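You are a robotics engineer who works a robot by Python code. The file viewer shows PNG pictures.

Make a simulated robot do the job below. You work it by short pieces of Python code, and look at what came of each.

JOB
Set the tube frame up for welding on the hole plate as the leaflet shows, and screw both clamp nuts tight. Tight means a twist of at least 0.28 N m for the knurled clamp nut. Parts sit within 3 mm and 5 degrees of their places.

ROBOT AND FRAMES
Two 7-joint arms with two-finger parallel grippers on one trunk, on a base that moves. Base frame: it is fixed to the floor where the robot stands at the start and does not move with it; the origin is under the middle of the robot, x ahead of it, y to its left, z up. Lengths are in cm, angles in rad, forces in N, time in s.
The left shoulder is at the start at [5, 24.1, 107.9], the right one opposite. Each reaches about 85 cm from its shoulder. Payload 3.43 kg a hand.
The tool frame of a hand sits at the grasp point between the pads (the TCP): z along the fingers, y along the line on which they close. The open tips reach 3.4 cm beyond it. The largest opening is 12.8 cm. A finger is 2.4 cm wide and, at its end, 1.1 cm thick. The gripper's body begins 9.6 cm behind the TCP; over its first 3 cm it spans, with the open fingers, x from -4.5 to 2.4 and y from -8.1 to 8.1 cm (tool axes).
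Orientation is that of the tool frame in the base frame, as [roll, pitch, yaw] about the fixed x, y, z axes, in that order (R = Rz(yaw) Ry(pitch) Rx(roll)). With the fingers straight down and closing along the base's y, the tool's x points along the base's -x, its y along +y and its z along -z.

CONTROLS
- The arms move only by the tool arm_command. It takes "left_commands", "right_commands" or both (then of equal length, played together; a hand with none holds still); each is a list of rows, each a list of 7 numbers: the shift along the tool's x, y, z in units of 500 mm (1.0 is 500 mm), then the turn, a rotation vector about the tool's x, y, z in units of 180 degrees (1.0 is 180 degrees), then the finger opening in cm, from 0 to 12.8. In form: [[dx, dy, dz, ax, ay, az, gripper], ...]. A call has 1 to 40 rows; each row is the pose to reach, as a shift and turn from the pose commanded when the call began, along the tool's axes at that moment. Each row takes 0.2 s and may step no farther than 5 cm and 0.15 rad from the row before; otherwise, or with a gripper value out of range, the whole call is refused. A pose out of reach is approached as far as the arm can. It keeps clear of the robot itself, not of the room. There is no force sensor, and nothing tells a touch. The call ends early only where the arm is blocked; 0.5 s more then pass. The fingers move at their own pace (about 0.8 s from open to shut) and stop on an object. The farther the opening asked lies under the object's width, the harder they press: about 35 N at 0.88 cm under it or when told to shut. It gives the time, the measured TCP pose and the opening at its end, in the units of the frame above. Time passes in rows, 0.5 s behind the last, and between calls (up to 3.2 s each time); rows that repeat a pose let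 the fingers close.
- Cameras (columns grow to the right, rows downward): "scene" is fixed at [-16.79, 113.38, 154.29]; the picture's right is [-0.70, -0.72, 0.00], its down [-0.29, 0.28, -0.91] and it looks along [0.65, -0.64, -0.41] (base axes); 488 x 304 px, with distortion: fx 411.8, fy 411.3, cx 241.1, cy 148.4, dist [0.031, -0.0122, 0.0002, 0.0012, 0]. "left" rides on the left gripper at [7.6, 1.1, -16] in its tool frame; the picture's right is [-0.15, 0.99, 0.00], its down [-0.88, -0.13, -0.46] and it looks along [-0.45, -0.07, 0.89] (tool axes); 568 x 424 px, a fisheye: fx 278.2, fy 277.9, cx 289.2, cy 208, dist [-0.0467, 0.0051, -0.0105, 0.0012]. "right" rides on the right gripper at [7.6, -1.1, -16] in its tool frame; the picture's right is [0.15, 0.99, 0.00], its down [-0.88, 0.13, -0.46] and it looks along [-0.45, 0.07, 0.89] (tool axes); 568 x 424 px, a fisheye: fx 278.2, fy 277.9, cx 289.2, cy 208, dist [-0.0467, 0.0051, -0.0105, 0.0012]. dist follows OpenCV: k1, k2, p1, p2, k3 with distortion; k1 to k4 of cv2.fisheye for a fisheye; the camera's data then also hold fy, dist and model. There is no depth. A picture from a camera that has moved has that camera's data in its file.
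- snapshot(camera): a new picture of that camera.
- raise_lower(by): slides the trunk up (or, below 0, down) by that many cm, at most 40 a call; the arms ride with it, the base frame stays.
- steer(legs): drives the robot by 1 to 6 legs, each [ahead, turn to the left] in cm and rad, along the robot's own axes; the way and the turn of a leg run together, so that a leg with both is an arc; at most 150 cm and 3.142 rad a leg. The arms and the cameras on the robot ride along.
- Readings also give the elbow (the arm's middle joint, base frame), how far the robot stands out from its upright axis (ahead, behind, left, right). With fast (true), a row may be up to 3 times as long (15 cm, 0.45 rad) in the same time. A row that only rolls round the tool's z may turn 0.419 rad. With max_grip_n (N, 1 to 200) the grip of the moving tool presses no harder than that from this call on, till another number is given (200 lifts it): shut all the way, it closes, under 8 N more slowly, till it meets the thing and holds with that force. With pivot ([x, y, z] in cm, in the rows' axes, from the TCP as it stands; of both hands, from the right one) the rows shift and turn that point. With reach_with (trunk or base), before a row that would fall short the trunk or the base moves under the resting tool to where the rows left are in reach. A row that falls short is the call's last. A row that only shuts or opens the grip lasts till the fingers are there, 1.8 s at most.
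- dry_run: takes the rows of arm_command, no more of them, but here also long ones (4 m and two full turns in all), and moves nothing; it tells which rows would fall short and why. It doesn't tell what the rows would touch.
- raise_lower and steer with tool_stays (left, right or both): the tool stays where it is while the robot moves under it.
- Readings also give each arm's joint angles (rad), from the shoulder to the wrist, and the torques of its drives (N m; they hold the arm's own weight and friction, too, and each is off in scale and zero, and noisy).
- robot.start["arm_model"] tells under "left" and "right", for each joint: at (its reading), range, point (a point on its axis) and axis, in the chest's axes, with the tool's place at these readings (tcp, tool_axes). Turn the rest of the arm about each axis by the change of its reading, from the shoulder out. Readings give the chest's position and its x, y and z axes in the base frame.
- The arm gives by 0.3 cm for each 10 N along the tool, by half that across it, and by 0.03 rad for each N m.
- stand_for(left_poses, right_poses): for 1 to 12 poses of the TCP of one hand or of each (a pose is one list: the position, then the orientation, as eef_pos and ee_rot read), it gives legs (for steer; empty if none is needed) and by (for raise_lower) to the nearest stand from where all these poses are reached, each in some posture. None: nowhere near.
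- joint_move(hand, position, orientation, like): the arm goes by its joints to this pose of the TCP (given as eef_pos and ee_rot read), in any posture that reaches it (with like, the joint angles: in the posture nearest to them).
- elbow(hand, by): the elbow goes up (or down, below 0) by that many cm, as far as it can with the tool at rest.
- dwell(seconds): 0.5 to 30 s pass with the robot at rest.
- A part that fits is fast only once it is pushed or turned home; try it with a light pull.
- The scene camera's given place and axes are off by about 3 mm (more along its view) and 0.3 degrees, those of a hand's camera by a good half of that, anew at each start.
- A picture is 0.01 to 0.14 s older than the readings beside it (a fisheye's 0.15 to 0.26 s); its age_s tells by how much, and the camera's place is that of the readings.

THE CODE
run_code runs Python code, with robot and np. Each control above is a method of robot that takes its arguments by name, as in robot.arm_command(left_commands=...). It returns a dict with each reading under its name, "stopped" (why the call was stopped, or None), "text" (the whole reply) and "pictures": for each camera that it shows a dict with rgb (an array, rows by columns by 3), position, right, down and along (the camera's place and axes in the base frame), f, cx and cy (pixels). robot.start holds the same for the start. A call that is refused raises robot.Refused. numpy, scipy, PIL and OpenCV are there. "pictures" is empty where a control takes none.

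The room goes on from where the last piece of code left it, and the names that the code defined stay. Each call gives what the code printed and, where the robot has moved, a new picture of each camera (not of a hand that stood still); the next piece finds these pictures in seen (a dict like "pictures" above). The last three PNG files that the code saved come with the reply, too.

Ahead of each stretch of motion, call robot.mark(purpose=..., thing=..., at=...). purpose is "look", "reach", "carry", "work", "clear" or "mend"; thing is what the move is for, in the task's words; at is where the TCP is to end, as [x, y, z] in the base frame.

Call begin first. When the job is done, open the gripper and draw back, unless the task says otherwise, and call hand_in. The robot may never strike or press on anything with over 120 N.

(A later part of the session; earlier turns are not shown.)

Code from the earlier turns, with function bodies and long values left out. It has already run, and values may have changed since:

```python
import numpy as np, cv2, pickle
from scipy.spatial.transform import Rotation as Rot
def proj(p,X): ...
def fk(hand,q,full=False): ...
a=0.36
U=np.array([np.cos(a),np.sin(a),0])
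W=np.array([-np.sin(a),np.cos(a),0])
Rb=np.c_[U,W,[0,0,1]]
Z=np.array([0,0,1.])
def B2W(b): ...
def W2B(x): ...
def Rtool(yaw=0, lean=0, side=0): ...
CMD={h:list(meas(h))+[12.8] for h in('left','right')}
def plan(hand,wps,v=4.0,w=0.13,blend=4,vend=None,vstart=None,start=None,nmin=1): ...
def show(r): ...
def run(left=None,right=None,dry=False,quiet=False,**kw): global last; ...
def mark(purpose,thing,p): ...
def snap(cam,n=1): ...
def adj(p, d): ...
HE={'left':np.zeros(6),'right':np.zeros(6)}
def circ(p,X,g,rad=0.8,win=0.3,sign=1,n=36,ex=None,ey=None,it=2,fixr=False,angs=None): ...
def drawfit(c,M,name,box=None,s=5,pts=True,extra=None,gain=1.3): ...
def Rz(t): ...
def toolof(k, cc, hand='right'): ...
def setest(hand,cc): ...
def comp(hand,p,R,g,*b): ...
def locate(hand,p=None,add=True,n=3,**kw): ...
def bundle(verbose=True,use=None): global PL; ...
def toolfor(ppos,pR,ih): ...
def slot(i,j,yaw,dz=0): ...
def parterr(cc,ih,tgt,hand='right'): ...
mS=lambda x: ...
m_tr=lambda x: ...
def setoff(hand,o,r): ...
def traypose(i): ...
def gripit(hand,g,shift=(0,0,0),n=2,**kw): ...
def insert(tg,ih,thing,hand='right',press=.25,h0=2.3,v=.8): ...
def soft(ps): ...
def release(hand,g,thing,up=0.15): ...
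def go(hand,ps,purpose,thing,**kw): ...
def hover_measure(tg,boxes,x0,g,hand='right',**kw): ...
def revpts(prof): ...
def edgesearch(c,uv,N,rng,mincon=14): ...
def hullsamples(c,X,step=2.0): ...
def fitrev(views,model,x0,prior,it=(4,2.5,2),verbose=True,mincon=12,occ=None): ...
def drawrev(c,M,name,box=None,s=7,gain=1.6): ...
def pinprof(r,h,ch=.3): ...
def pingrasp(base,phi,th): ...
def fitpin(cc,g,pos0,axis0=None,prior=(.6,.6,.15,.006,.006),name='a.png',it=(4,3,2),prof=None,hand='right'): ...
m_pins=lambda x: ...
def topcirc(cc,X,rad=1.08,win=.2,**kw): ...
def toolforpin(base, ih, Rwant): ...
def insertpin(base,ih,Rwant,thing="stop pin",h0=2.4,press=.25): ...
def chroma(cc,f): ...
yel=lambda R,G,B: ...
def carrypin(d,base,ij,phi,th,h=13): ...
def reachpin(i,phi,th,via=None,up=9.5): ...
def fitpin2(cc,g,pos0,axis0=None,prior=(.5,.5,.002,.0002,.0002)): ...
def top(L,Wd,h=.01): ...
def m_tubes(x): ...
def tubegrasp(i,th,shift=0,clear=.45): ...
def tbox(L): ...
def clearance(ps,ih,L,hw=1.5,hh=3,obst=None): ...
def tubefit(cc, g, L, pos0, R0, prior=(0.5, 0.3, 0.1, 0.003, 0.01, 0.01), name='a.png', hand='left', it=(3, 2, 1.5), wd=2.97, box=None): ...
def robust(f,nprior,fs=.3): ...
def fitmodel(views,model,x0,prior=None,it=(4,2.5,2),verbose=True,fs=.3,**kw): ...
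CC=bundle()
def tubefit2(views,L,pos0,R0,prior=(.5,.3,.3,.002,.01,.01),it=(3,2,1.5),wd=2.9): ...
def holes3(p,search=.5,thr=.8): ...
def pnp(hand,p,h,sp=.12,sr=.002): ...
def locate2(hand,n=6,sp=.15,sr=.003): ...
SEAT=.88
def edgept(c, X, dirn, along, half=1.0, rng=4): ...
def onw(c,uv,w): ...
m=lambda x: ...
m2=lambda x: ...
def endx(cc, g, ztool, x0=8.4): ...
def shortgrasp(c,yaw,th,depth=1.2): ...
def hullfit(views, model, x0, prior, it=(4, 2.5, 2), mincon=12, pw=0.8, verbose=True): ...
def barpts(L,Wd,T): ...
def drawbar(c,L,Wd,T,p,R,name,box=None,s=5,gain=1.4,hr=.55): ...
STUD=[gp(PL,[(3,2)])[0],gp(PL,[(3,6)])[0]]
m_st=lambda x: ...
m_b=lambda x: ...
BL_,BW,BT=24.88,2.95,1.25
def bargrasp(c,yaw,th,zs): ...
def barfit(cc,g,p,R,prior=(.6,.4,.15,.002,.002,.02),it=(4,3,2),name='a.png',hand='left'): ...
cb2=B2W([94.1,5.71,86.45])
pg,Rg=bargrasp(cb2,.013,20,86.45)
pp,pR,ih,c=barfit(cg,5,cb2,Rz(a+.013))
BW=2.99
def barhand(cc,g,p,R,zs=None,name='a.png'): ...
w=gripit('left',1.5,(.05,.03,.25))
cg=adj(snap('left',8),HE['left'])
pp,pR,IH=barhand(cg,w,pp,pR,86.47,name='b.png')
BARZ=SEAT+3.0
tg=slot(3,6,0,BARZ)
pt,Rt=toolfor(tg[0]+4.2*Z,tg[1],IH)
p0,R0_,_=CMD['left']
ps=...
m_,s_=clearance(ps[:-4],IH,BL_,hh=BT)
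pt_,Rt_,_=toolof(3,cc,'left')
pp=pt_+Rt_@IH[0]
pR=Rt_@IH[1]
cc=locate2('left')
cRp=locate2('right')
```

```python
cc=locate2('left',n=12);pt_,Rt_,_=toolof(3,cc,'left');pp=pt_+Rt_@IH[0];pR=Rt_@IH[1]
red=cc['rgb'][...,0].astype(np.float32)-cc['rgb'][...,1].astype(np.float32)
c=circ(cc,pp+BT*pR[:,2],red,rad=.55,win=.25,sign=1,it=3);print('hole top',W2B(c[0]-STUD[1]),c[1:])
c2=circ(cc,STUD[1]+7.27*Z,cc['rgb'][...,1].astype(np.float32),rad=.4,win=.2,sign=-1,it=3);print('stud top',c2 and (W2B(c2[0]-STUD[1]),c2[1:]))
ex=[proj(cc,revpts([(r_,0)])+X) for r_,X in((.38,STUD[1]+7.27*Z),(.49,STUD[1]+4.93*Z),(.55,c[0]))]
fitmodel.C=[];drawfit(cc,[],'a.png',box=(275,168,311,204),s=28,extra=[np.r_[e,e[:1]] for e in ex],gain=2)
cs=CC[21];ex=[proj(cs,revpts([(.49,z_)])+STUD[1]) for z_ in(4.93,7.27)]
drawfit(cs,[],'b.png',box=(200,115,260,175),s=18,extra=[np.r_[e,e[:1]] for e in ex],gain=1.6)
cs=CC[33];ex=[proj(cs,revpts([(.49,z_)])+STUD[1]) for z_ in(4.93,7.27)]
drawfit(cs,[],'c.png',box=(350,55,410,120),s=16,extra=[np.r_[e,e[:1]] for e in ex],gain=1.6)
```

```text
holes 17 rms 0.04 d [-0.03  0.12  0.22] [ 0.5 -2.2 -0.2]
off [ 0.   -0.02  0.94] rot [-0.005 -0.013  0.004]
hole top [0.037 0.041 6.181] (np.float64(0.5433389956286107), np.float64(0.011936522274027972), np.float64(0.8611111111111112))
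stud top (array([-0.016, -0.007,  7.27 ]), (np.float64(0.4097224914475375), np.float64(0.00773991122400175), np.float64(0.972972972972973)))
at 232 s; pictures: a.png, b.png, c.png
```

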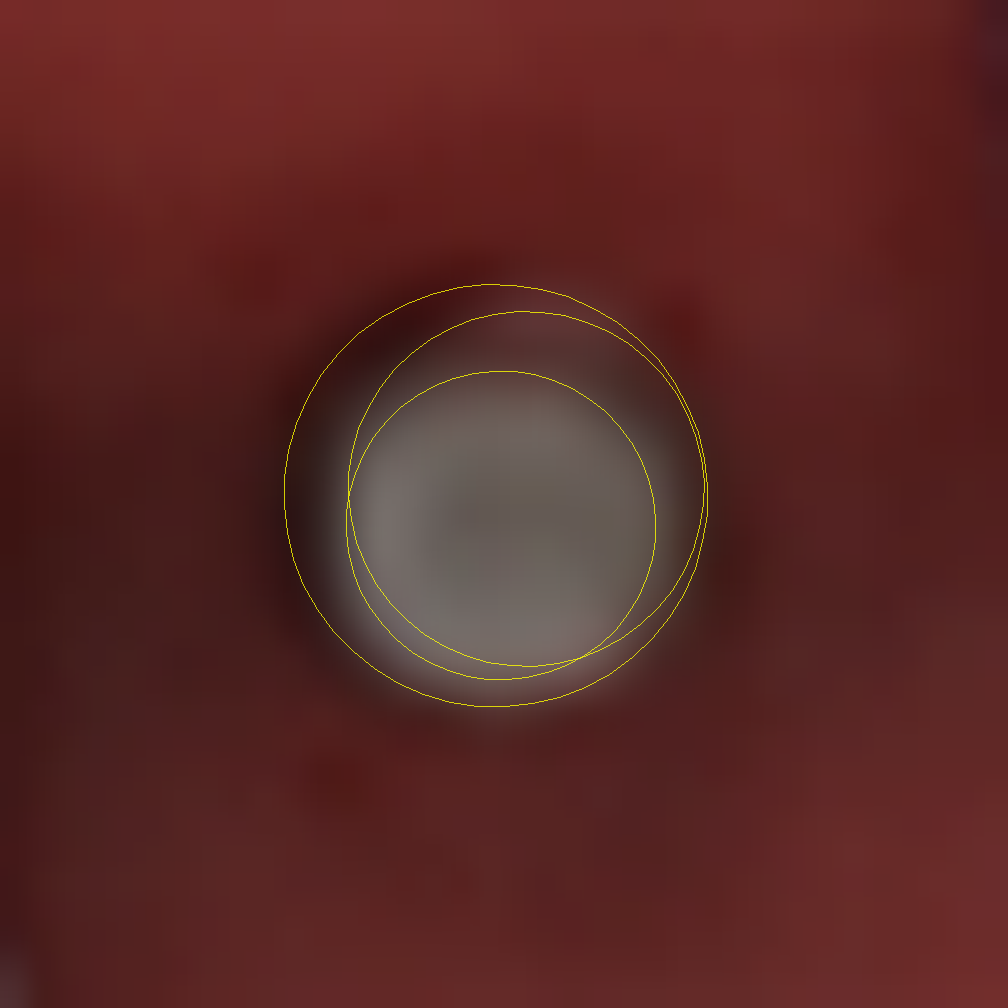

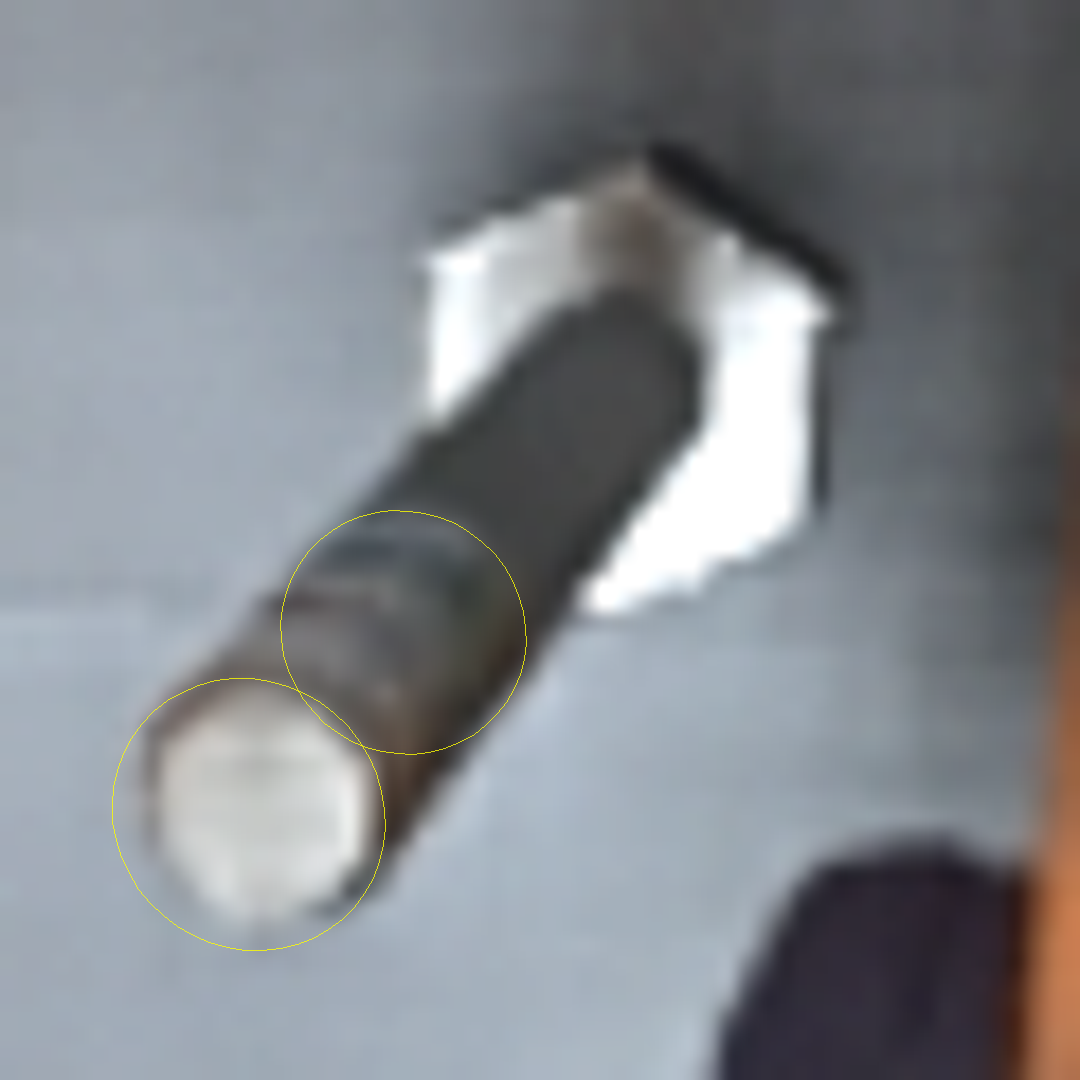

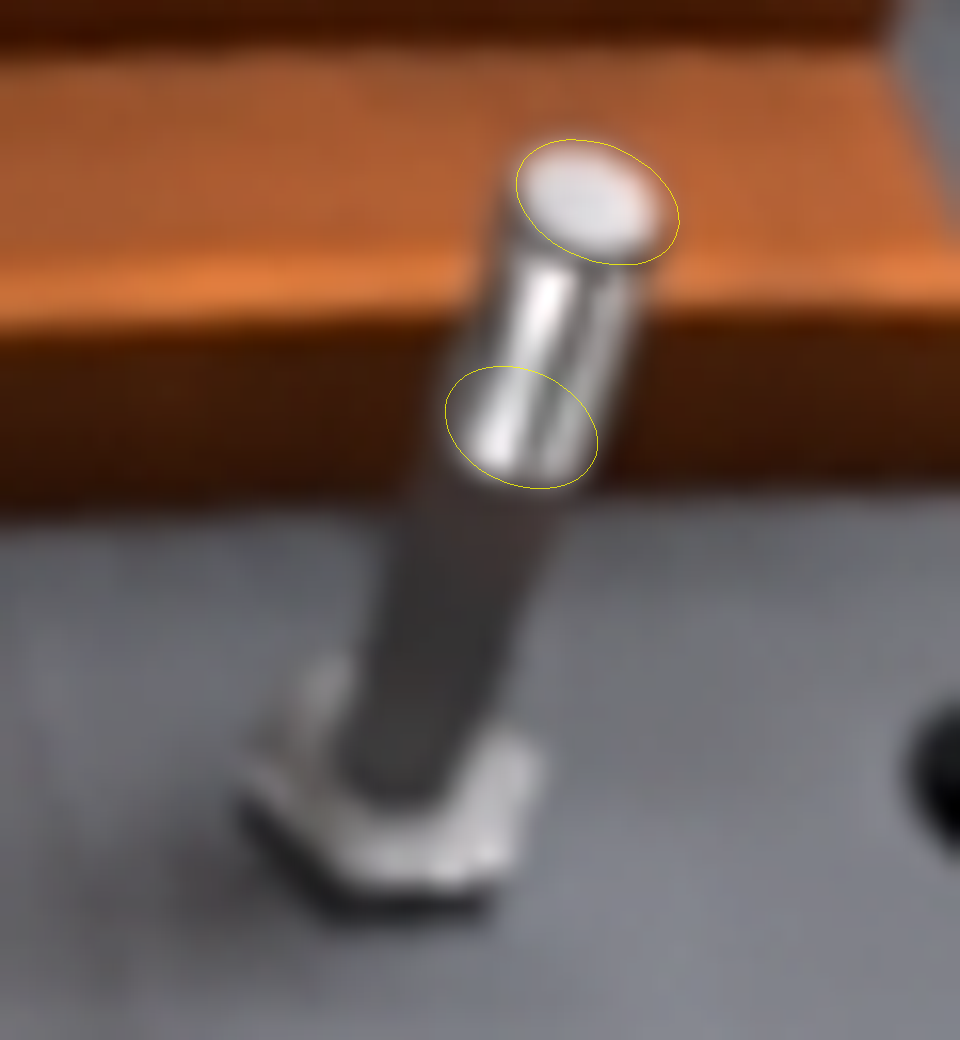

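```python
p0,R0_,g0=CMD['left'];mark("mend","clamp bar",p0)
dl=-(U+W)
run(left=[(p0+.5*Z,R0_,g0),(p0+.8*Z+.04*dl,R0_,g0),(p0+.8*Z+.08*dl,R0_,g0),(p0+.8*Z+.12*dl,R0_,g0),(p0+.8*Z+.12*dl,R0_,g0)])
cc=locate2('left',n=8);e=parterr(cc,IH,tg,'left')
```

```text
left B [ 62.37 -33.58  98.14] err [0.16 0.07 0.22] rot err [-0.003 -0.005  0.005] grip 2.98 q [1.899, -0.168, -1.822, 1.658, -1.588, 1.395, 2.054] tau [11.35, 2.16, 6.01, -1.22, -0.24, -0.51, 0.08]
right B [ 59.3  -65.77 108.21] err [ 0.03 -0.02  0.16] rot err [-0.003 -0.003  0.   ] grip 6.97 q [2.021, 1.389, -1.717, 1.841, -1.463, 1.613, 0.211] tau [8.1, -4.38, 6.55, -0.39, -0.09, -0.3, 0.07]
t 232.8 stopped None chest [30.34, -4.18, 119.93]
holes 17 rms 0.04 d [0.14 0.08 0.19] [ 0.8 -2.4 -0.4]
off [0.14 0.02 0.14] rot [ 0.    -0.008  0.004]
part err [ 0.05 -0.03  1.04] rot [-0.004 -0.002  0.003]
at 233 s; pictures: scene
```

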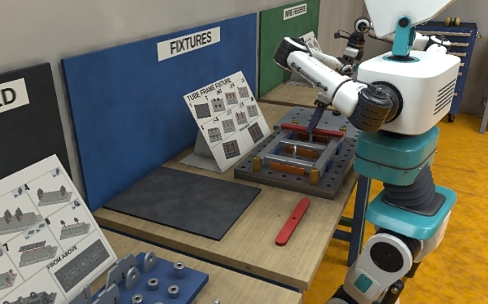

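```python
def holestud(cc,ih,k,name='a.png'):
    pt_,Rt_,_=toolof(3,cc,'left');pp=pt_+Rt_@ih[0];pR=Rt_@ih[1];im=cc['rgb'].astype(np.float32)
    c=circ(cc,pp+BT*pR[:,2],im[...,0]-im[...,1],rad=.55,win=.25,sign=1,it=3);print('hole top',W2B(c[0]-STUD[k]),np.round(c[1:],3))
    c2=circ(cc,STUD[k]+7.27*Z,im[...,1].copy(),rad=.4,win=.2,sign=-1,it=3);print('stud top',c2 and (W2B(c2[0]-STUD[k]),np.round(c2[1:],3)))
    ex=[proj(cc,revpts([(r_,0)])+X) for r_,X in((.38,STUD[k]+7.27*Z),(.49,STUD[k]+4.93*Z),(.55,c[0]))];u,v=ex[2].mean(0).astype(int)
    fitmodel.C=[];drawfit(cc,[],name,box=(u-18,v-18,u+18,v+18),s=22,extra=[np.r_[e,e[:1]] for e in ex],gain=2);return c,c2
holestud(locate2('left',n=12),IH,1)
```

```text
holes 17 rms 0.05 d [0.14 0.08 0.19] [ 0.8 -2.4 -0.4]
off [0.14 0.02 0.14] rot [ 0.    -0.008  0.004]
hole top [ 0.031 -0.009  6.175] [0.554 0.011 0.917]
stud top (array([-0.017, -0.02 ,  7.27 ]), array([0.412, 0.011, 0.945]))
at 233 s; pictures: a.png
```

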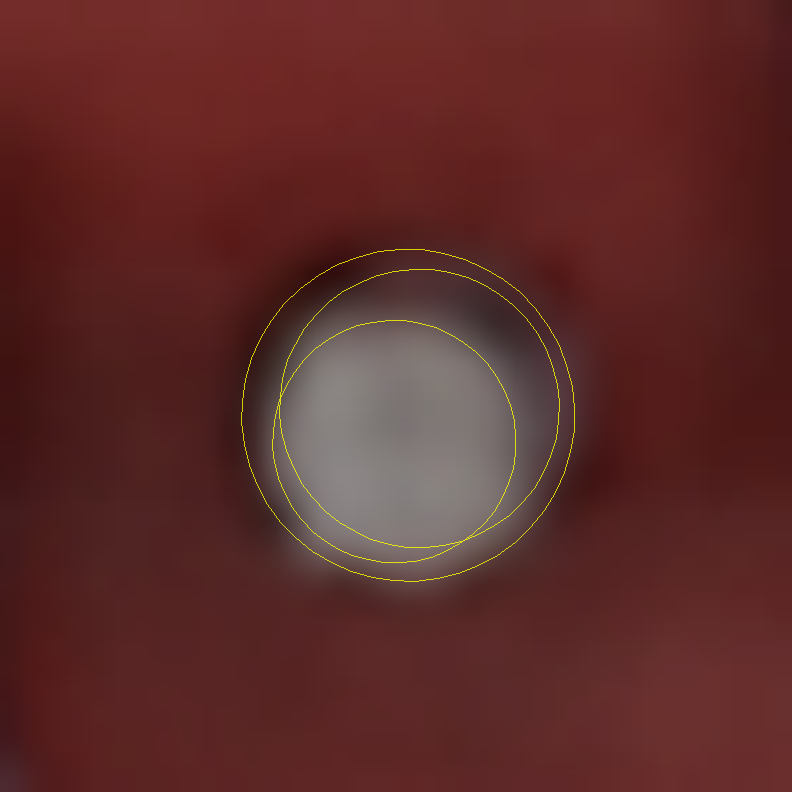

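```python
p0,R0_,g0=CMD['left'];mark("mend","clamp bar",p0)
run(left=[(p0+.05*Z-.05*U,R0_,g0),(p0+.05*Z-.1*U,R0_,g0),(p0+.05*Z-.15*U,R0_,g0),(p0-.05*Z-.15*U,R0_,g0)])
cc=locate2('left',n=12);e=parterr(cc,IH,tg,'left');holestud(cc,IH,1)
```

```text
left B [ 62.2  -33.61  97.88] err [0.14 0.04 0.01] rot err [-0.    -0.005  0.003] grip 2.98 q [1.894, -0.171, -1.827, 1.658, -1.59, 1.391, 2.058] tau [13.16, 2.19, 7.88, -2.67, -0.92, -0.07, 0.14]
right B [ 59.34 -65.79 108.18] err [ 0.07 -0.05  0.13] rot err [-0.001 -0.003  0.001] grip 6.97 q [2.021, 1.389, -1.716, 1.841, -1.463, 1.613, 0.211] tau [8.32, -4.18, 6.66, -0.51, -0.05, -0.25, 0.07]
t 233.8 stopped None chest [30.39, -4.2, 119.93]
holes 17 rms 0.05 d [0.1  0.04 0.08] [ 2.4 -2.8 -2.6]
off [ 0.18 -0.03 -0.18] rot [-0.001 -0.005  0.003]
part err [-0.07 -0.09  0.67] rot [-0.005  0.001  0.002]
hole top [-0.057 -0.036  5.804] [0.569 0.02  0.729]
stud top (array([-0.019, -0.013,  7.27 ]), array([0.415, 0.011, 0.836]))
at 234 s; pictures: scene, left, a.png
```

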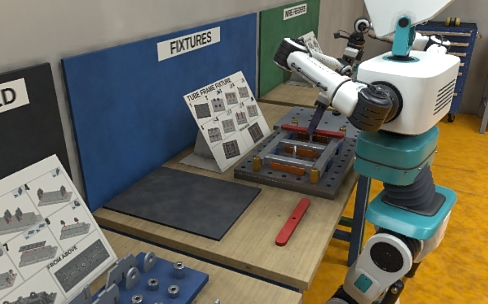

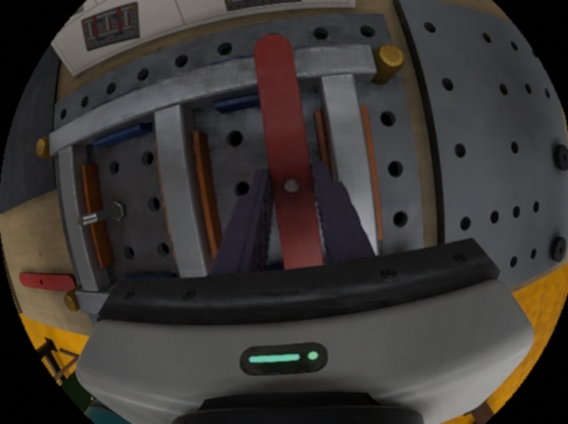

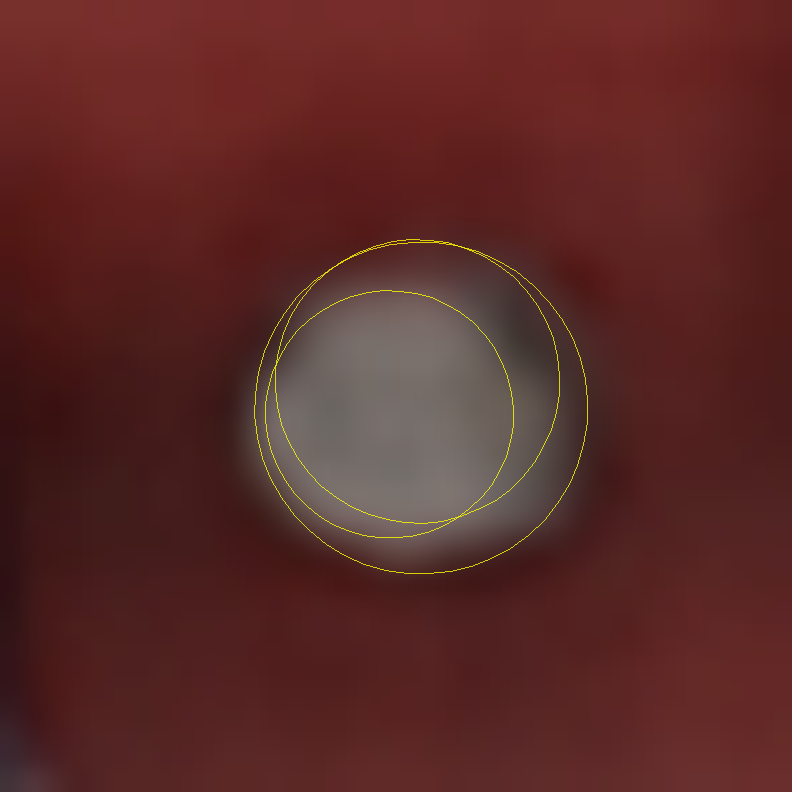

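```python
p0,R0_,g0=CMD['left'];mark("carry","clamp bar",p0-.9*Z);dl=.06*U+.05*W
run(left=[(p0-.45*Z+dl,R0_,g0),(p0-.8*Z+dl,R0_,g0),(p0-.9*Z+dl,R0_,g0)])
cc=locate2('left',n=8);e=parterr(cc,IH,tg,'left');assert e[0][2]<.25
release('left',4.3,"clamp bar",up=.25)
cb1=B2W([53.06,15.36,85.6]);yaw1=1.568-np.pi;pg,Rg=bargrasp(cb1,yaw1,20,85.62);p0,R0_,_=CMD['left'];setoff('left',[.05,-.1,0],[-.002,0,0]);print(W2B(pg))
ps=soft(plan('left',[(p0+6.5*Z,R0_,4.3,3),(B2W([61,-4,104]),Rtool(135,-20),4.7,10),comp('left',pg+8*Z,Rg,5,4),comp('left',pg,Rg,5)],vend=.6))
go('left',ps,"reach","clamp bar")
cg=adj(snap('left',8),HE['left']);print(W2B(toolof(5,cg,'left')[0]))
pp,pR,ih=barhand(cg,5,cb1,Rz(a+yaw1))
cRp=locate2('right');fitmodel.C=[];drawbar(cRp,BL_,BW,BT,*tg,'c.png',s=5)
```

```text
left B [ 62.1  -33.62  97.3 ] err [-0.02 -0.02  0.33] rot err [-0.002 -0.006  0.003] grip 2.98 q [1.883, -0.176, -1.84, 1.658, -1.604, 1.381, 2.065] tau [10.83, 2.15, 5.51, -2.01, -0.39, 0.05, 0.15]
right B [ 59.29 -65.78 108.19] err [ 0.02 -0.04  0.14] rot err [-0.003 -0.003  0.   ] grip 6.97 q [2.019, 1.391, -1.717, 1.841, -1.463, 1.611, 0.211] tau [7.97, -3.94, 6.61, -0.48, -0.07, -0.33, 0.05]
t 234.6 stopped None chest [30.33, -4.21, 119.95]
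holes 17 rms 0.05 d [ 0.04 -0.03  0.02] [ 2.8 -1.  -1.3]
off [ 0.1  -0.06  0.11] rot [-0.003 -0.009  0.002]
part err [-0.08 -0.08  0.06] rot [-0.007 -0.002  0.   ]
released 4.3
[53.062 16.061 89.375]
22 rows: left hand would fall short: row 9, 10, 11, 12, 13, 14, 15, 16, 17, 18, 19, 20, 21, 22 (row 9: joint 4 at its end (1 is at the shoulder); short by 3.3 cm and 0.087 rad; another posture of the arm reaches the last pose; with reach_with the robot looks for a place from which the rows are in reach)
Traceback (most recent call last):
  File "code96", line 8, in <module>
    go('left',ps,"reach","clamp bar")
    ~~^^^^^^^^^^^^^^^^^^^^^^^^^^^^^^^
  File "code36", line 6, in go
    r=run(**{hand:ps},dry=True);assert 'every row' in r['text']
                                       ^^^^^^^^^^^^^^^^^^^^^^^^
AssertionError
at 235 s; pictures: scene, left
```

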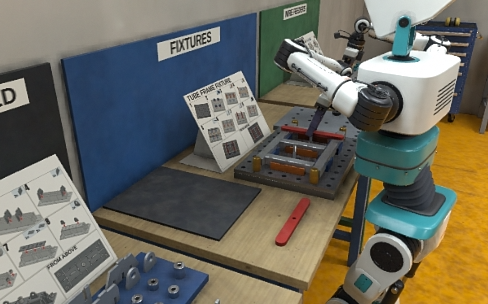

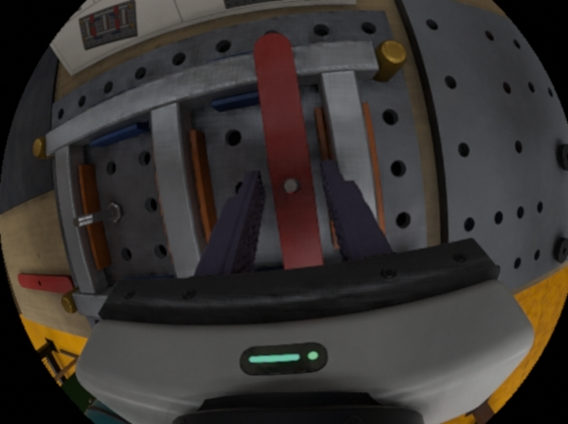

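```python
q_=np.zeros(7);q_[3]=2.513;_,_,pts,_=fk('left',q_,True);print('min wrist distance',np.linalg.norm(pts[5]-pts[1]))
ps=soft(plan('left',[(p0+6.5*Z,R0_,4.3,3),(B2W([70,-2,103]),Rtool(135,-20),4.7,12),comp('left',pg+7*Z+4*U+1*W,Rtool(96,-20),5,2),comp('left',pg+3*Z,Rg,5,1.5),comp('left',pg,Rg,5)],vend=.6))
r=run(left=ps,dry=True)
```

```text
min wrist distance 22.683142126753907
22 rows: every row is in reach
at 235 s; pictures: scene
```

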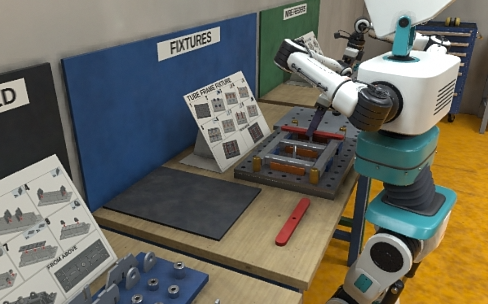

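```python
tg=slot(3,2,0,BARZ);ih_=(np.array([-.68,0,3.99]),Rtool(180,-20).T@Rz(a))
def barcarry(start,ih):
    pt,Rt=toolfor(tg[0]+4.2*Z,tg[1],ih);p,R,g=start
    return soft(plan('left',[(p+2.5*Z,R,1.5,0),(p+9*Z+5*U+1*W,Rtool(100,-20),1.5,3),(B2W([68,3,103.5]),Rtool(150,-20),1.5,8),comp('left',pt+2.5*Z+3*W+1*U,Rt,1.5,2.5),comp('left',pt,Rt,1.5)],vend=.7,vstart=.7,v=3.6,w=.12,start=start))
pc=barcarry(ps[-1],ih_);print(clearance(pc[:-4],ih_,BL_,hh=BT))
r=run(left=ps+pc,dry=True);assert 'every row' in r['text']
go('left',ps,"reach","clamp bar")
cg=adj(snap('left',8),HE['left']);print(W2B(toolof(5,cg,'left')[0]))
pp,pR,ih=barhand(cg,5,cb1,Rz(a+yaw1))
cRp=locate2('right');fitmodel.C=[];drawbar(cRp,BL_,BW,BT,*slot(3,6,0,BARZ),'c.png',s=5)
```

```text
leaflet 9.9 studs 2.0 panel 29.5
(np.float64(9.892734485670298), np.float64(2.0123265998641244))
42 rows: left hand would fall short: row 31 (row 31: joint 4 at its end (1 is at the shoulder); short by 3.2 cm and 0.192 rad; another posture of the arm reaches the last pose; with reach_with the robot looks for a place from which the rows are in reach)
Traceback (most recent call last):
  File "code98", line 7, in <module>
    r=run(left=ps+pc,dry=True);assert 'every row' in r['text']
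                                      ^^^^^^^^^^^^^^^^^^^^^^^^
AssertionError
at 235 s; pictures: scene
```

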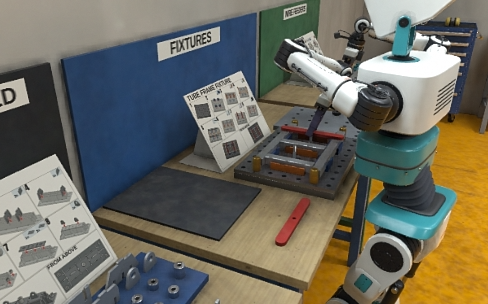

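```python
def barcarry(start,ih):
    pt,Rt=toolfor(tg[0]+4.2*Z,tg[1],ih);p,R,g=start
    return soft(plan('left',[(p+2.5*Z,R,1.5,0),(p+9*Z+7*U+1*W,Rtool(98,-20),1.5,3),(B2W([72,3,103.5]),Rtool(135,-20),1.5,8),comp('left',pt+2.5*Z+2*W+2.5*U,Rtool(176,-20),1.5,2.5),comp('left',pt,Rt,1.5)],vend=.7,vstart=.7,v=3.6,w=.12,start=start))
pc=barcarry(ps[-1],ih_);print(clearance(pc[:-4],ih_,BL_,hh=BT))
r=run(left=ps+pc,dry=True);assert 'every row' in r['text']
go('left',ps,"reach","clamp bar")
cg=adj(snap('left',8),HE['left']);print(W2B(toolof(5,cg,'left')[0]))
pp,pR,ih=barhand(cg,5,cb1,Rz(a+yaw1))
cRp=locate2('right');fitmodel.C=[];drawbar(cRp,BL_,BW,BT,*slot(3,6,0,BARZ),'c.png',s=5)
```

```text
leaflet 7.9 studs 1.9 panel 27.2
(np.float64(7.910422583646315), np.float64(1.9016430105596243))
43 rows: every row is in reach
22 rows: every row is in reach
left B [53.03 16.08 89.62] err [ 0.02 -0.08  0.24] rot err [-0.002  0.001 -0.002] grip 5.0 q [1.876, 2.325, -2.084, 2.459, -1.602, 1.414, -1.168] tau [-1.44, -2.87, 3.96, 1.34, -0.19, -0.13, 0.05]
right B [ 59.28 -65.8  108.18] err [ 0.01 -0.06  0.13] rot err [-0.001 -0.003  0.001] grip 6.97 q [2.023, 1.388, -1.716, 1.84, -1.463, 1.614, 0.213] tau [8.11, -4.34, 6.76, -0.25, -0.09, -0.3, 0.06]
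t 239.9 stopped None chest [30.4, -4.3, 119.73]
[53.074 16.055 89.665]
n 311 med 0.126 in 1.0
bar shift [0.05 0.14 0.05] [ 0.  0. -0.] hole (array([-0.03, -0.  ,  1.25]), array([0.555, 0.009, 1.   ]))
n 310 med 0.12 in 1.0
bar shift [ 0.01 -0.   -0.  ] [-0.  0. -0.] hole (array([-0.01, -0.  ,  1.25]), array([0.554, 0.01 , 1.   ]))
bar at [53.19 15.33 85.69] in tool [-0.69 -0.13  3.98]
holes 12 rms 0.06 d [0.14 0.05 0.01] [ 0.6 -1.  -1.1]
off [ 0.22 -0.07  0.08] rot [ 0.001 -0.004  0.001]
at 240 s; pictures: scene, left, a.png, c.png
```

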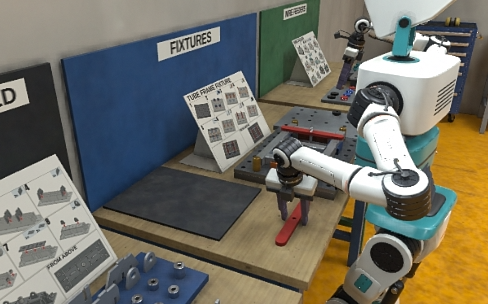

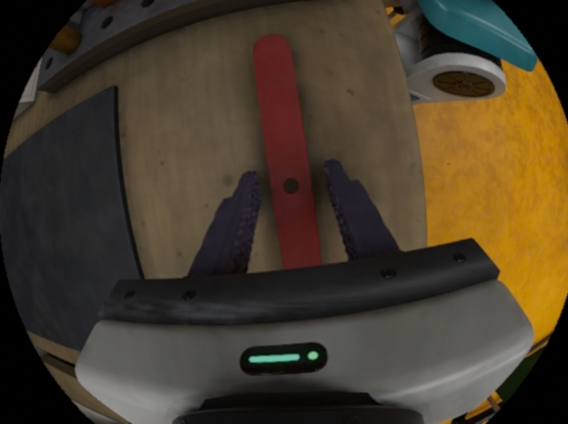

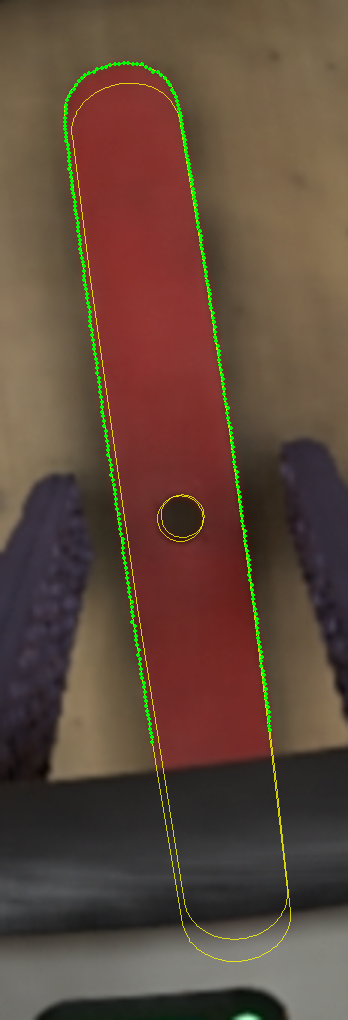

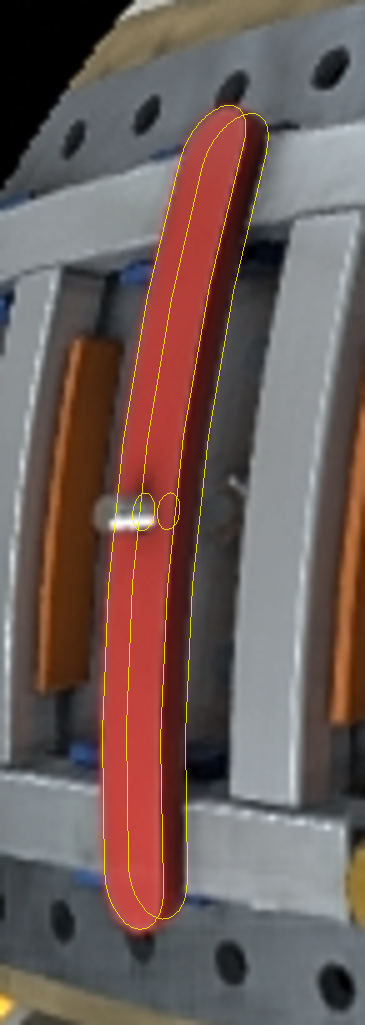

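```python
mark("reach","clamp bar",CMD['left'][0])
w=gripit('left',1.5,(0,-.12,.1));assert 2.7<w<3.2
cg=adj(snap('left',8),HE['left'])
pp,pR,IH=barhand(cg,w,pp,pR,name=None)
setoff('left',[.05,-.1,-.15],[0,-.004,0.002])
pc=barcarry(CMD['left'],IH);m_,s_=clearance(pc[:-4],IH,BL_,hh=BT);assert m_>2.5 and s_>.8
go('left',pc,"carry","clamp bar")
cc=locate2('left',n=10);pt_,Rt_,_=toolof(3,cc,'left');parterr(cc,IH,tg,'left')
pp=pt_+Rt_@IH[0];pR=Rt_@IH[1];fitmodel.C=[]
drawbar(cc,BL_,BW,BT,pp,pR,'b.png',box=(220,10,370,280));holestud(cc,IH,0)
```

```text
grip 2.97
n 209 med 0.114 in 0.99
bar shift [0.3  0.01 0.01] [-0.    -0.     0.001] hole (array([-0.04,  0.01,  1.25]), array([0.564, 0.005, 1.   ]))
n 209 med 0.136 in 1.0
bar shift [ 0.   -0.01 -0.  ] [-0.     0.     0.001] hole (array([-0.  ,  0.01,  1.25]), array([0.562, 0.006, 1.   ]))
bar at [53.21 15.07 85.76] in tool [-0.68 -0.1   3.94]
leaflet 7.9 studs 2.0 panel 27.1
21 rows: every row is in reach
left B [ 62.32 -13.71 101.3 ] err [-0.   -0.1  -0.03] rot err [0.001 0.003 0.001] grip 2.98 q [1.993, 0.463, -1.803, 2.347, -1.621, 1.454, 2.105] tau [11.99, 0.65, 6.86, -1.99, -0.89, 0.72, 0.1]
right B [ 59.33 -65.75 108.18] err [ 0.06 -0.    0.13] rot err [-0.003 -0.003  0.   ] grip 6.97 q [2.016, 1.391, -1.719, 1.845, -1.466, 1.606, 0.213] tau [8.39, -4.07, 6.78, -0.44, -0.08, -0.2, 0.06]
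t 245.3 stopped None chest [30.4, -4.22, 120.09]
holes 18 rms 0.07 d [-0.15  0.02  0.11] [8.1 2.9 9.2]
off [-0.   -0.01 -0.17] rot [-0.005 -0.003 -0.006]
part err [-0.06  0.06  4.18] rot [-0.005  0.001 -0.008]
hole top [-0.017 -0.011  9.305] [0.523 0.009 1.   ]
stud top None
at 245 s; pictures: scene, left, b.png, a.png
```

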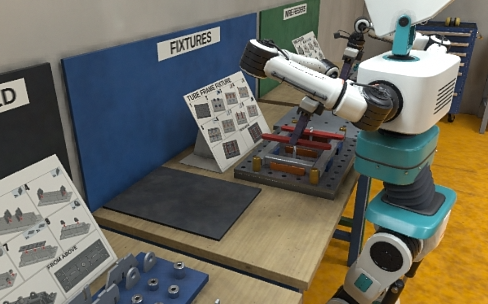

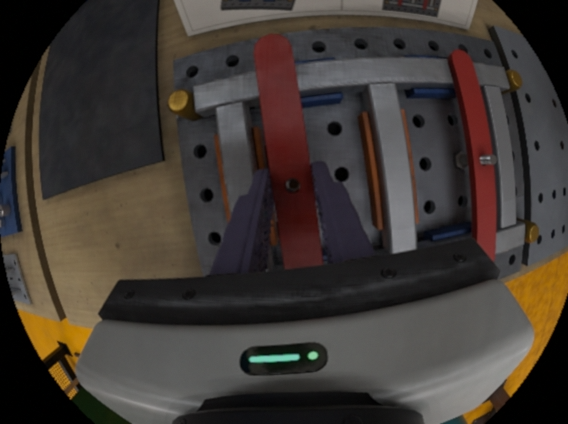

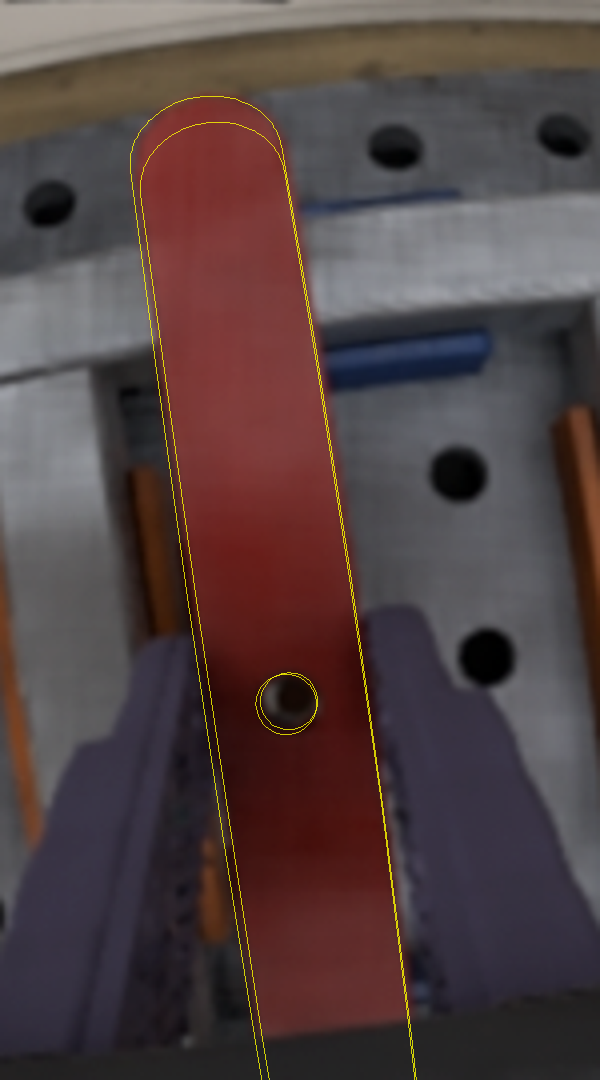

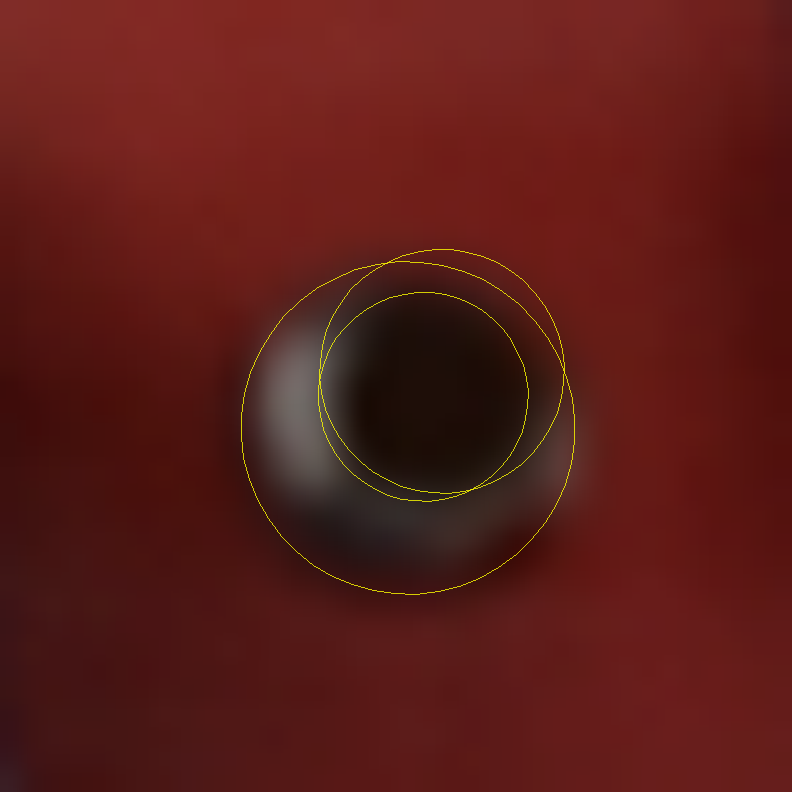

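```python
last=robot.dwell(seconds=.5)
cc=locate2('left',n=10);pt_,Rt_,_=toolof(3,cc,'left')
pp,pR,IH=barhand(cc,3,pt_+Rt_@np.array([IH[0][0],0,IH[0][2]]),Rt_@IH[1],name=None)
e=parterr(cc,IH,tg,'left');assert np.abs(e[0][:2]).max()<.3
pt,Rt=toolfor(*tg,IH);pt=pt-.02*U
mark("carry","clamp bar",pt)
run(left=soft(plan('left',[comp('left',pt+3.7*Z,Rt,1.5,.3),comp('left',pt+1.5*Z,Rt,1.5)],v=.6,vend=.5)))
cc=locate2('left',n=12);e=parterr(cc,IH,tg,'left');hs_=holestud(cc,IH,0)
```

```text
holes 19 rms 0.08 d [-0.03  0.15  0.18] [ 0.2 -1.7 -1.6]
off [ 0.04 -0.01 -0.18] rot [0.002 0.002 0.003]
n 214 med 0.139 in 0.99
bar shift [-0.02  0.01  0.  ] [-0.    -0.     0.001] hole (array([0.03, 0.08, 1.25]), array([0.539, 0.018, 0.696]))
n 213 med 0.146 in 0.99
bar shift [-0.  0.  0.] [ 0. -0.  0.] hole (array([0.  , 0.08, 1.25]), array([0.539, 0.019, 0.696]))
bar at [ 63.06 -13.53  97.17] in tool [-0.69 -0.09  3.98]
part err [-0.02  0.09  4.13] rot [0.002 0.005 0.002]
left B [ 62.28 -13.86  99.93] err [-0.02 -0.17  1.23] rot err [ 0.004 -0.016  0.004] grip 2.98 q [1.962, 0.442, -1.834, 2.358, -1.696, 1.452, 2.149] tau [4.02, -1.44, -0.2, -0.61, 0.53, -1.52, 0.17]
right B [ 59.22 -65.7  108.01] err [-0.05  0.04 -0.04] rot err [-0.001 -0.005  0.001] grip 6.97 q [2.016, 1.393, -1.719, 1.845, -1.466, 1.606, 0.213] tau [8.8, -4.78, 7.03, -0.81, -0.04, -0.18, 0.06]
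t 247.6 stopped None chest [30.1, -4.34, 120.09]
holes 18 rms 0.11 d [-0.08  0.18  0.19] [6.7 3.  0.3]
off [ 0.04 -0.18  1.19] rot [-0.003 -0.023  0.003]
part err [ 0.07 -0.19  2.88] rot [-0.005 -0.025  0.001]
hole top [ 0.025 -0.244  8.013] [0.548 0.007 1.   ]
stud top None
at 248 s; pictures: scene, left, a.png
```

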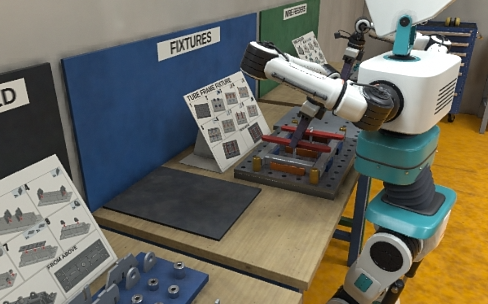

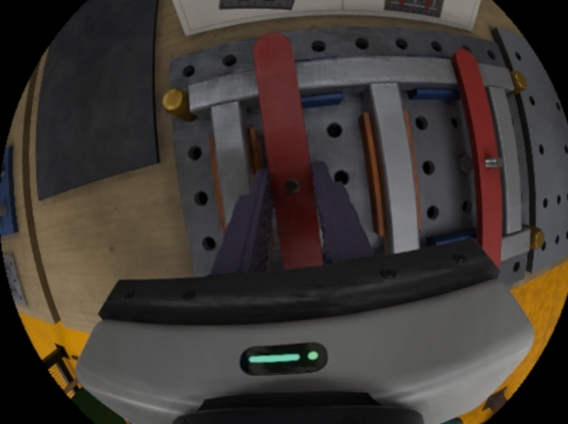

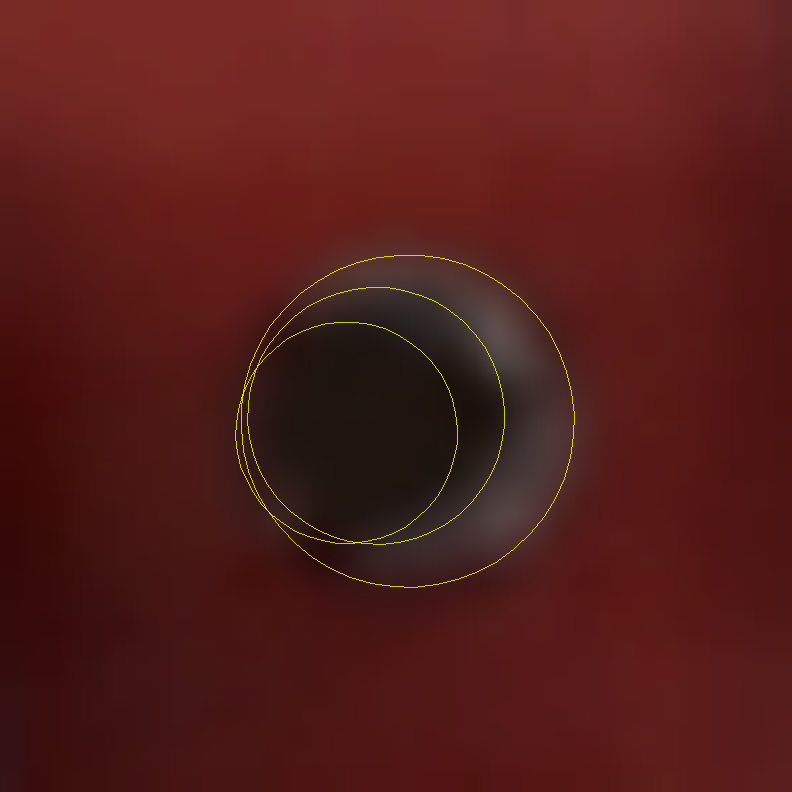

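```python
import inspect
IH=(np.array([IH[0][0],0.0,IH[0][2]]),IH[1])
tg=slot(3,2,0,BARZ)
cc=locate2('left'); e,er=parterr(cc,IH,tg,'left'); holestud(cc,IH,0)
show(last)
pt,Rt=toolfor(*tg,IH); print('cmd vs target',W2B(CMD['left'][0]-pt), Rb.T@Rot.from_matrix(CMD['left'][1]@Rt.T).as_rotvec())
```

```text
holes 17 rms 0.07 d [-0.08  0.18  0.19] [6.5 3.  0.3]
off [ 0.04 -0.18  1.19] rot [-0.003 -0.023  0.003]
part err [ 0.07 -0.28  2.89] rot [-0.005 -0.025  0.001]
hole top [ 0.025 -0.243  8.016] [0.542 0.009 1.   ]
stud top None
left B [ 62.28 -13.86  99.93] err [-0.02 -0.17  1.23] rot err [ 0.004 -0.016  0.004] grip 2.98 q [1.962, 0.442, -1.834, 2.358, -1.696, 1.452, 2.149] tau [4.02, -1.44, -0.2, -0.61, 0.53, -1.52, 0.17]
right B [ 59.22 -65.7  108.01] err [-0.05  0.04 -0.04] rot err [-0.001 -0.005  0.001] grip 6.97 q [2.016, 1.393, -1.719, 1.845, -1.466, 1.606, 0.213] tau [8.8, -4.78, 7.03, -0.81, -0.04, -0.18, 0.06]
t 247.6 stopped None chest [30.1, -4.34, 120.09]
cmd vs target [-0.064 -0.081  1.679] [-0.002 -0.002 -0.003]
at 248 s; pictures: a.png
```

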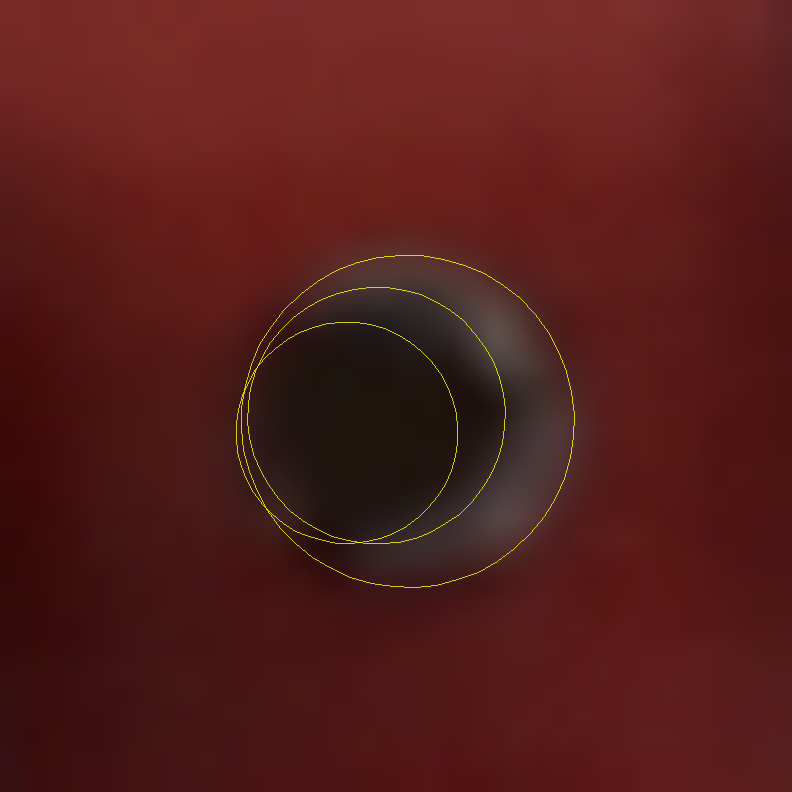

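```python
p,R,g=CMD['left']
p1=p+1.3*Z; p2=p1+0.2*W
mark("mend","clamp bar",p2)
r=run(left=[(p+.7*Z,R,g),(p1+.05*W,R,g),(p2,R,g),(p2,R,g)])
cc=locate2('left'); e,er=parterr(cc,IH,tg,'left'); holestud(cc,IH,0)
```

```text
left B [ 62.36 -13.4   99.86] err [ 0.05  0.09 -0.14] rot err [ 0.001 -0.001  0.004] grip 2.98 q [1.962, 0.459, -1.831, 2.363, -1.684, 1.445, 2.135] tau [12.32, 0.78, 6.68, -1.53, -1.03, 0.63, 0.1]
right B [ 59.31 -65.77 108.06] err [ 0.04 -0.03  0.01] rot err [-0.001 -0.003  0.001] grip 6.97 q [2.018, 1.391, -1.717, 1.843, -1.464, 1.609, 0.213] tau [8.21, -4.48, 6.63, -0.77, -0.12, -0.32, 0.06]
t 248.4 stopped None chest [30.26, -4.29, 120.14]
holes 17 rms 0.05 d [0.14 0.05 0.1 ] [ 1.3 -3.6 -1.7]
off [ 0.04 -0.19 -0.21] rot [-0.    -0.001  0.004]
part err [-0.01 -0.08  2.77] rot [-0.002 -0.003  0.001]
hole top [-0.047 -0.056  7.901] [0.54  0.017 0.973]
stud top None
at 248 s; pictures: scene, a.png
```

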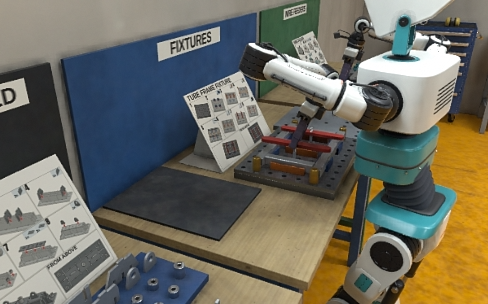

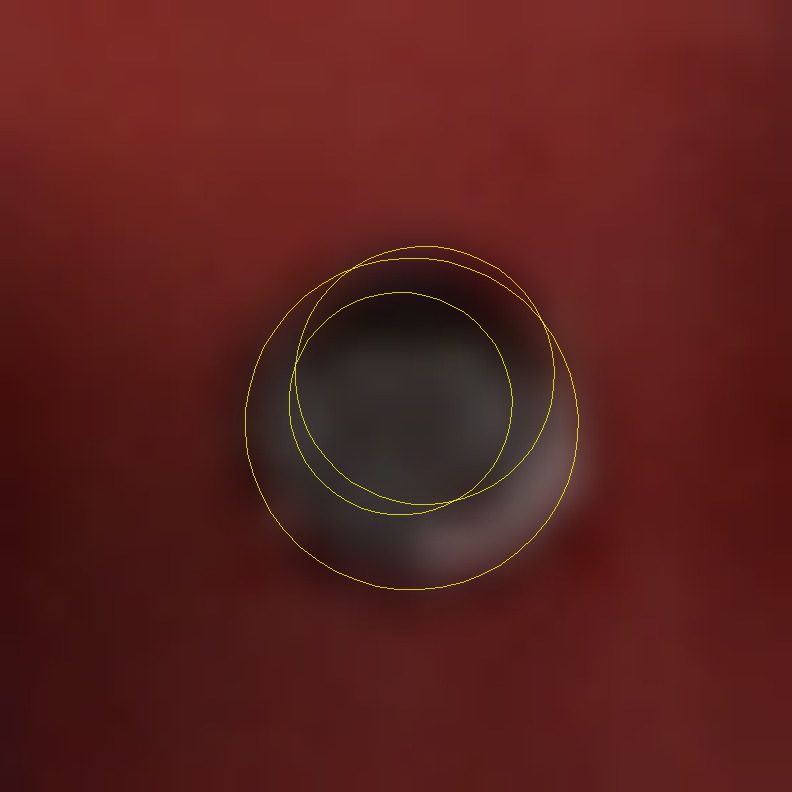

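```python
p,R,g=CMD['left']
p1=p+0.04*U+0.07*W-.3*Z; p2=p1-1.1*Z
mark("carry","clamp bar",p2-1.4*Z)
r=run(left=[(p1,R,g),(p1-.5*Z,R,g),(p1-1.0*Z,R,g),(p2,R,g),(p2,R,g)])
cc=locate2('left'); e,er=parterr(cc,IH,tg,'left'); holestud(cc,IH,0)
```

```text
left B [ 62.48 -13.55  98.59] err [ 0.14 -0.13 -0.01] rot err [-0.002 -0.003  0.003] grip 2.98 q [1.934, 0.456, -1.859, 2.367, -1.733, 1.435, 2.15] tau [11.78, 0.8, 5.68, -1.19, -0.46, 1.24, 0.09]
right B [ 59.23 -65.86 107.85] err [-0.04 -0.11 -0.2 ] rot err [-0.001 -0.003  0.001] grip 6.97 q [2.018, 1.391, -1.719, 1.843, -1.466, 1.607, 0.213] tau [8.28, -3.86, 6.93, -0.74, -0.05, -0.25, 0.05]
t 249.5 stopped None chest [30.27, -4.33, 120.17]
holes 18 rms 0.08 d [-0.06  0.19  0.06] [ 1.8 -0.9 -0.9]
off [ 0.07 -0.13  0.04] rot [-0.004 -0.003  0.003]
part err [0.07 0.04 1.63] rot [-0.005 -0.005  0.001]
hole top [0.023 0.081 6.757] [0.553 0.009 0.973]
stud top (array([-0.037, -0.007,  7.27 ]), array([0.421, 0.011, 0.89 ]))
at 250 s; pictures: scene, left, a.png
```

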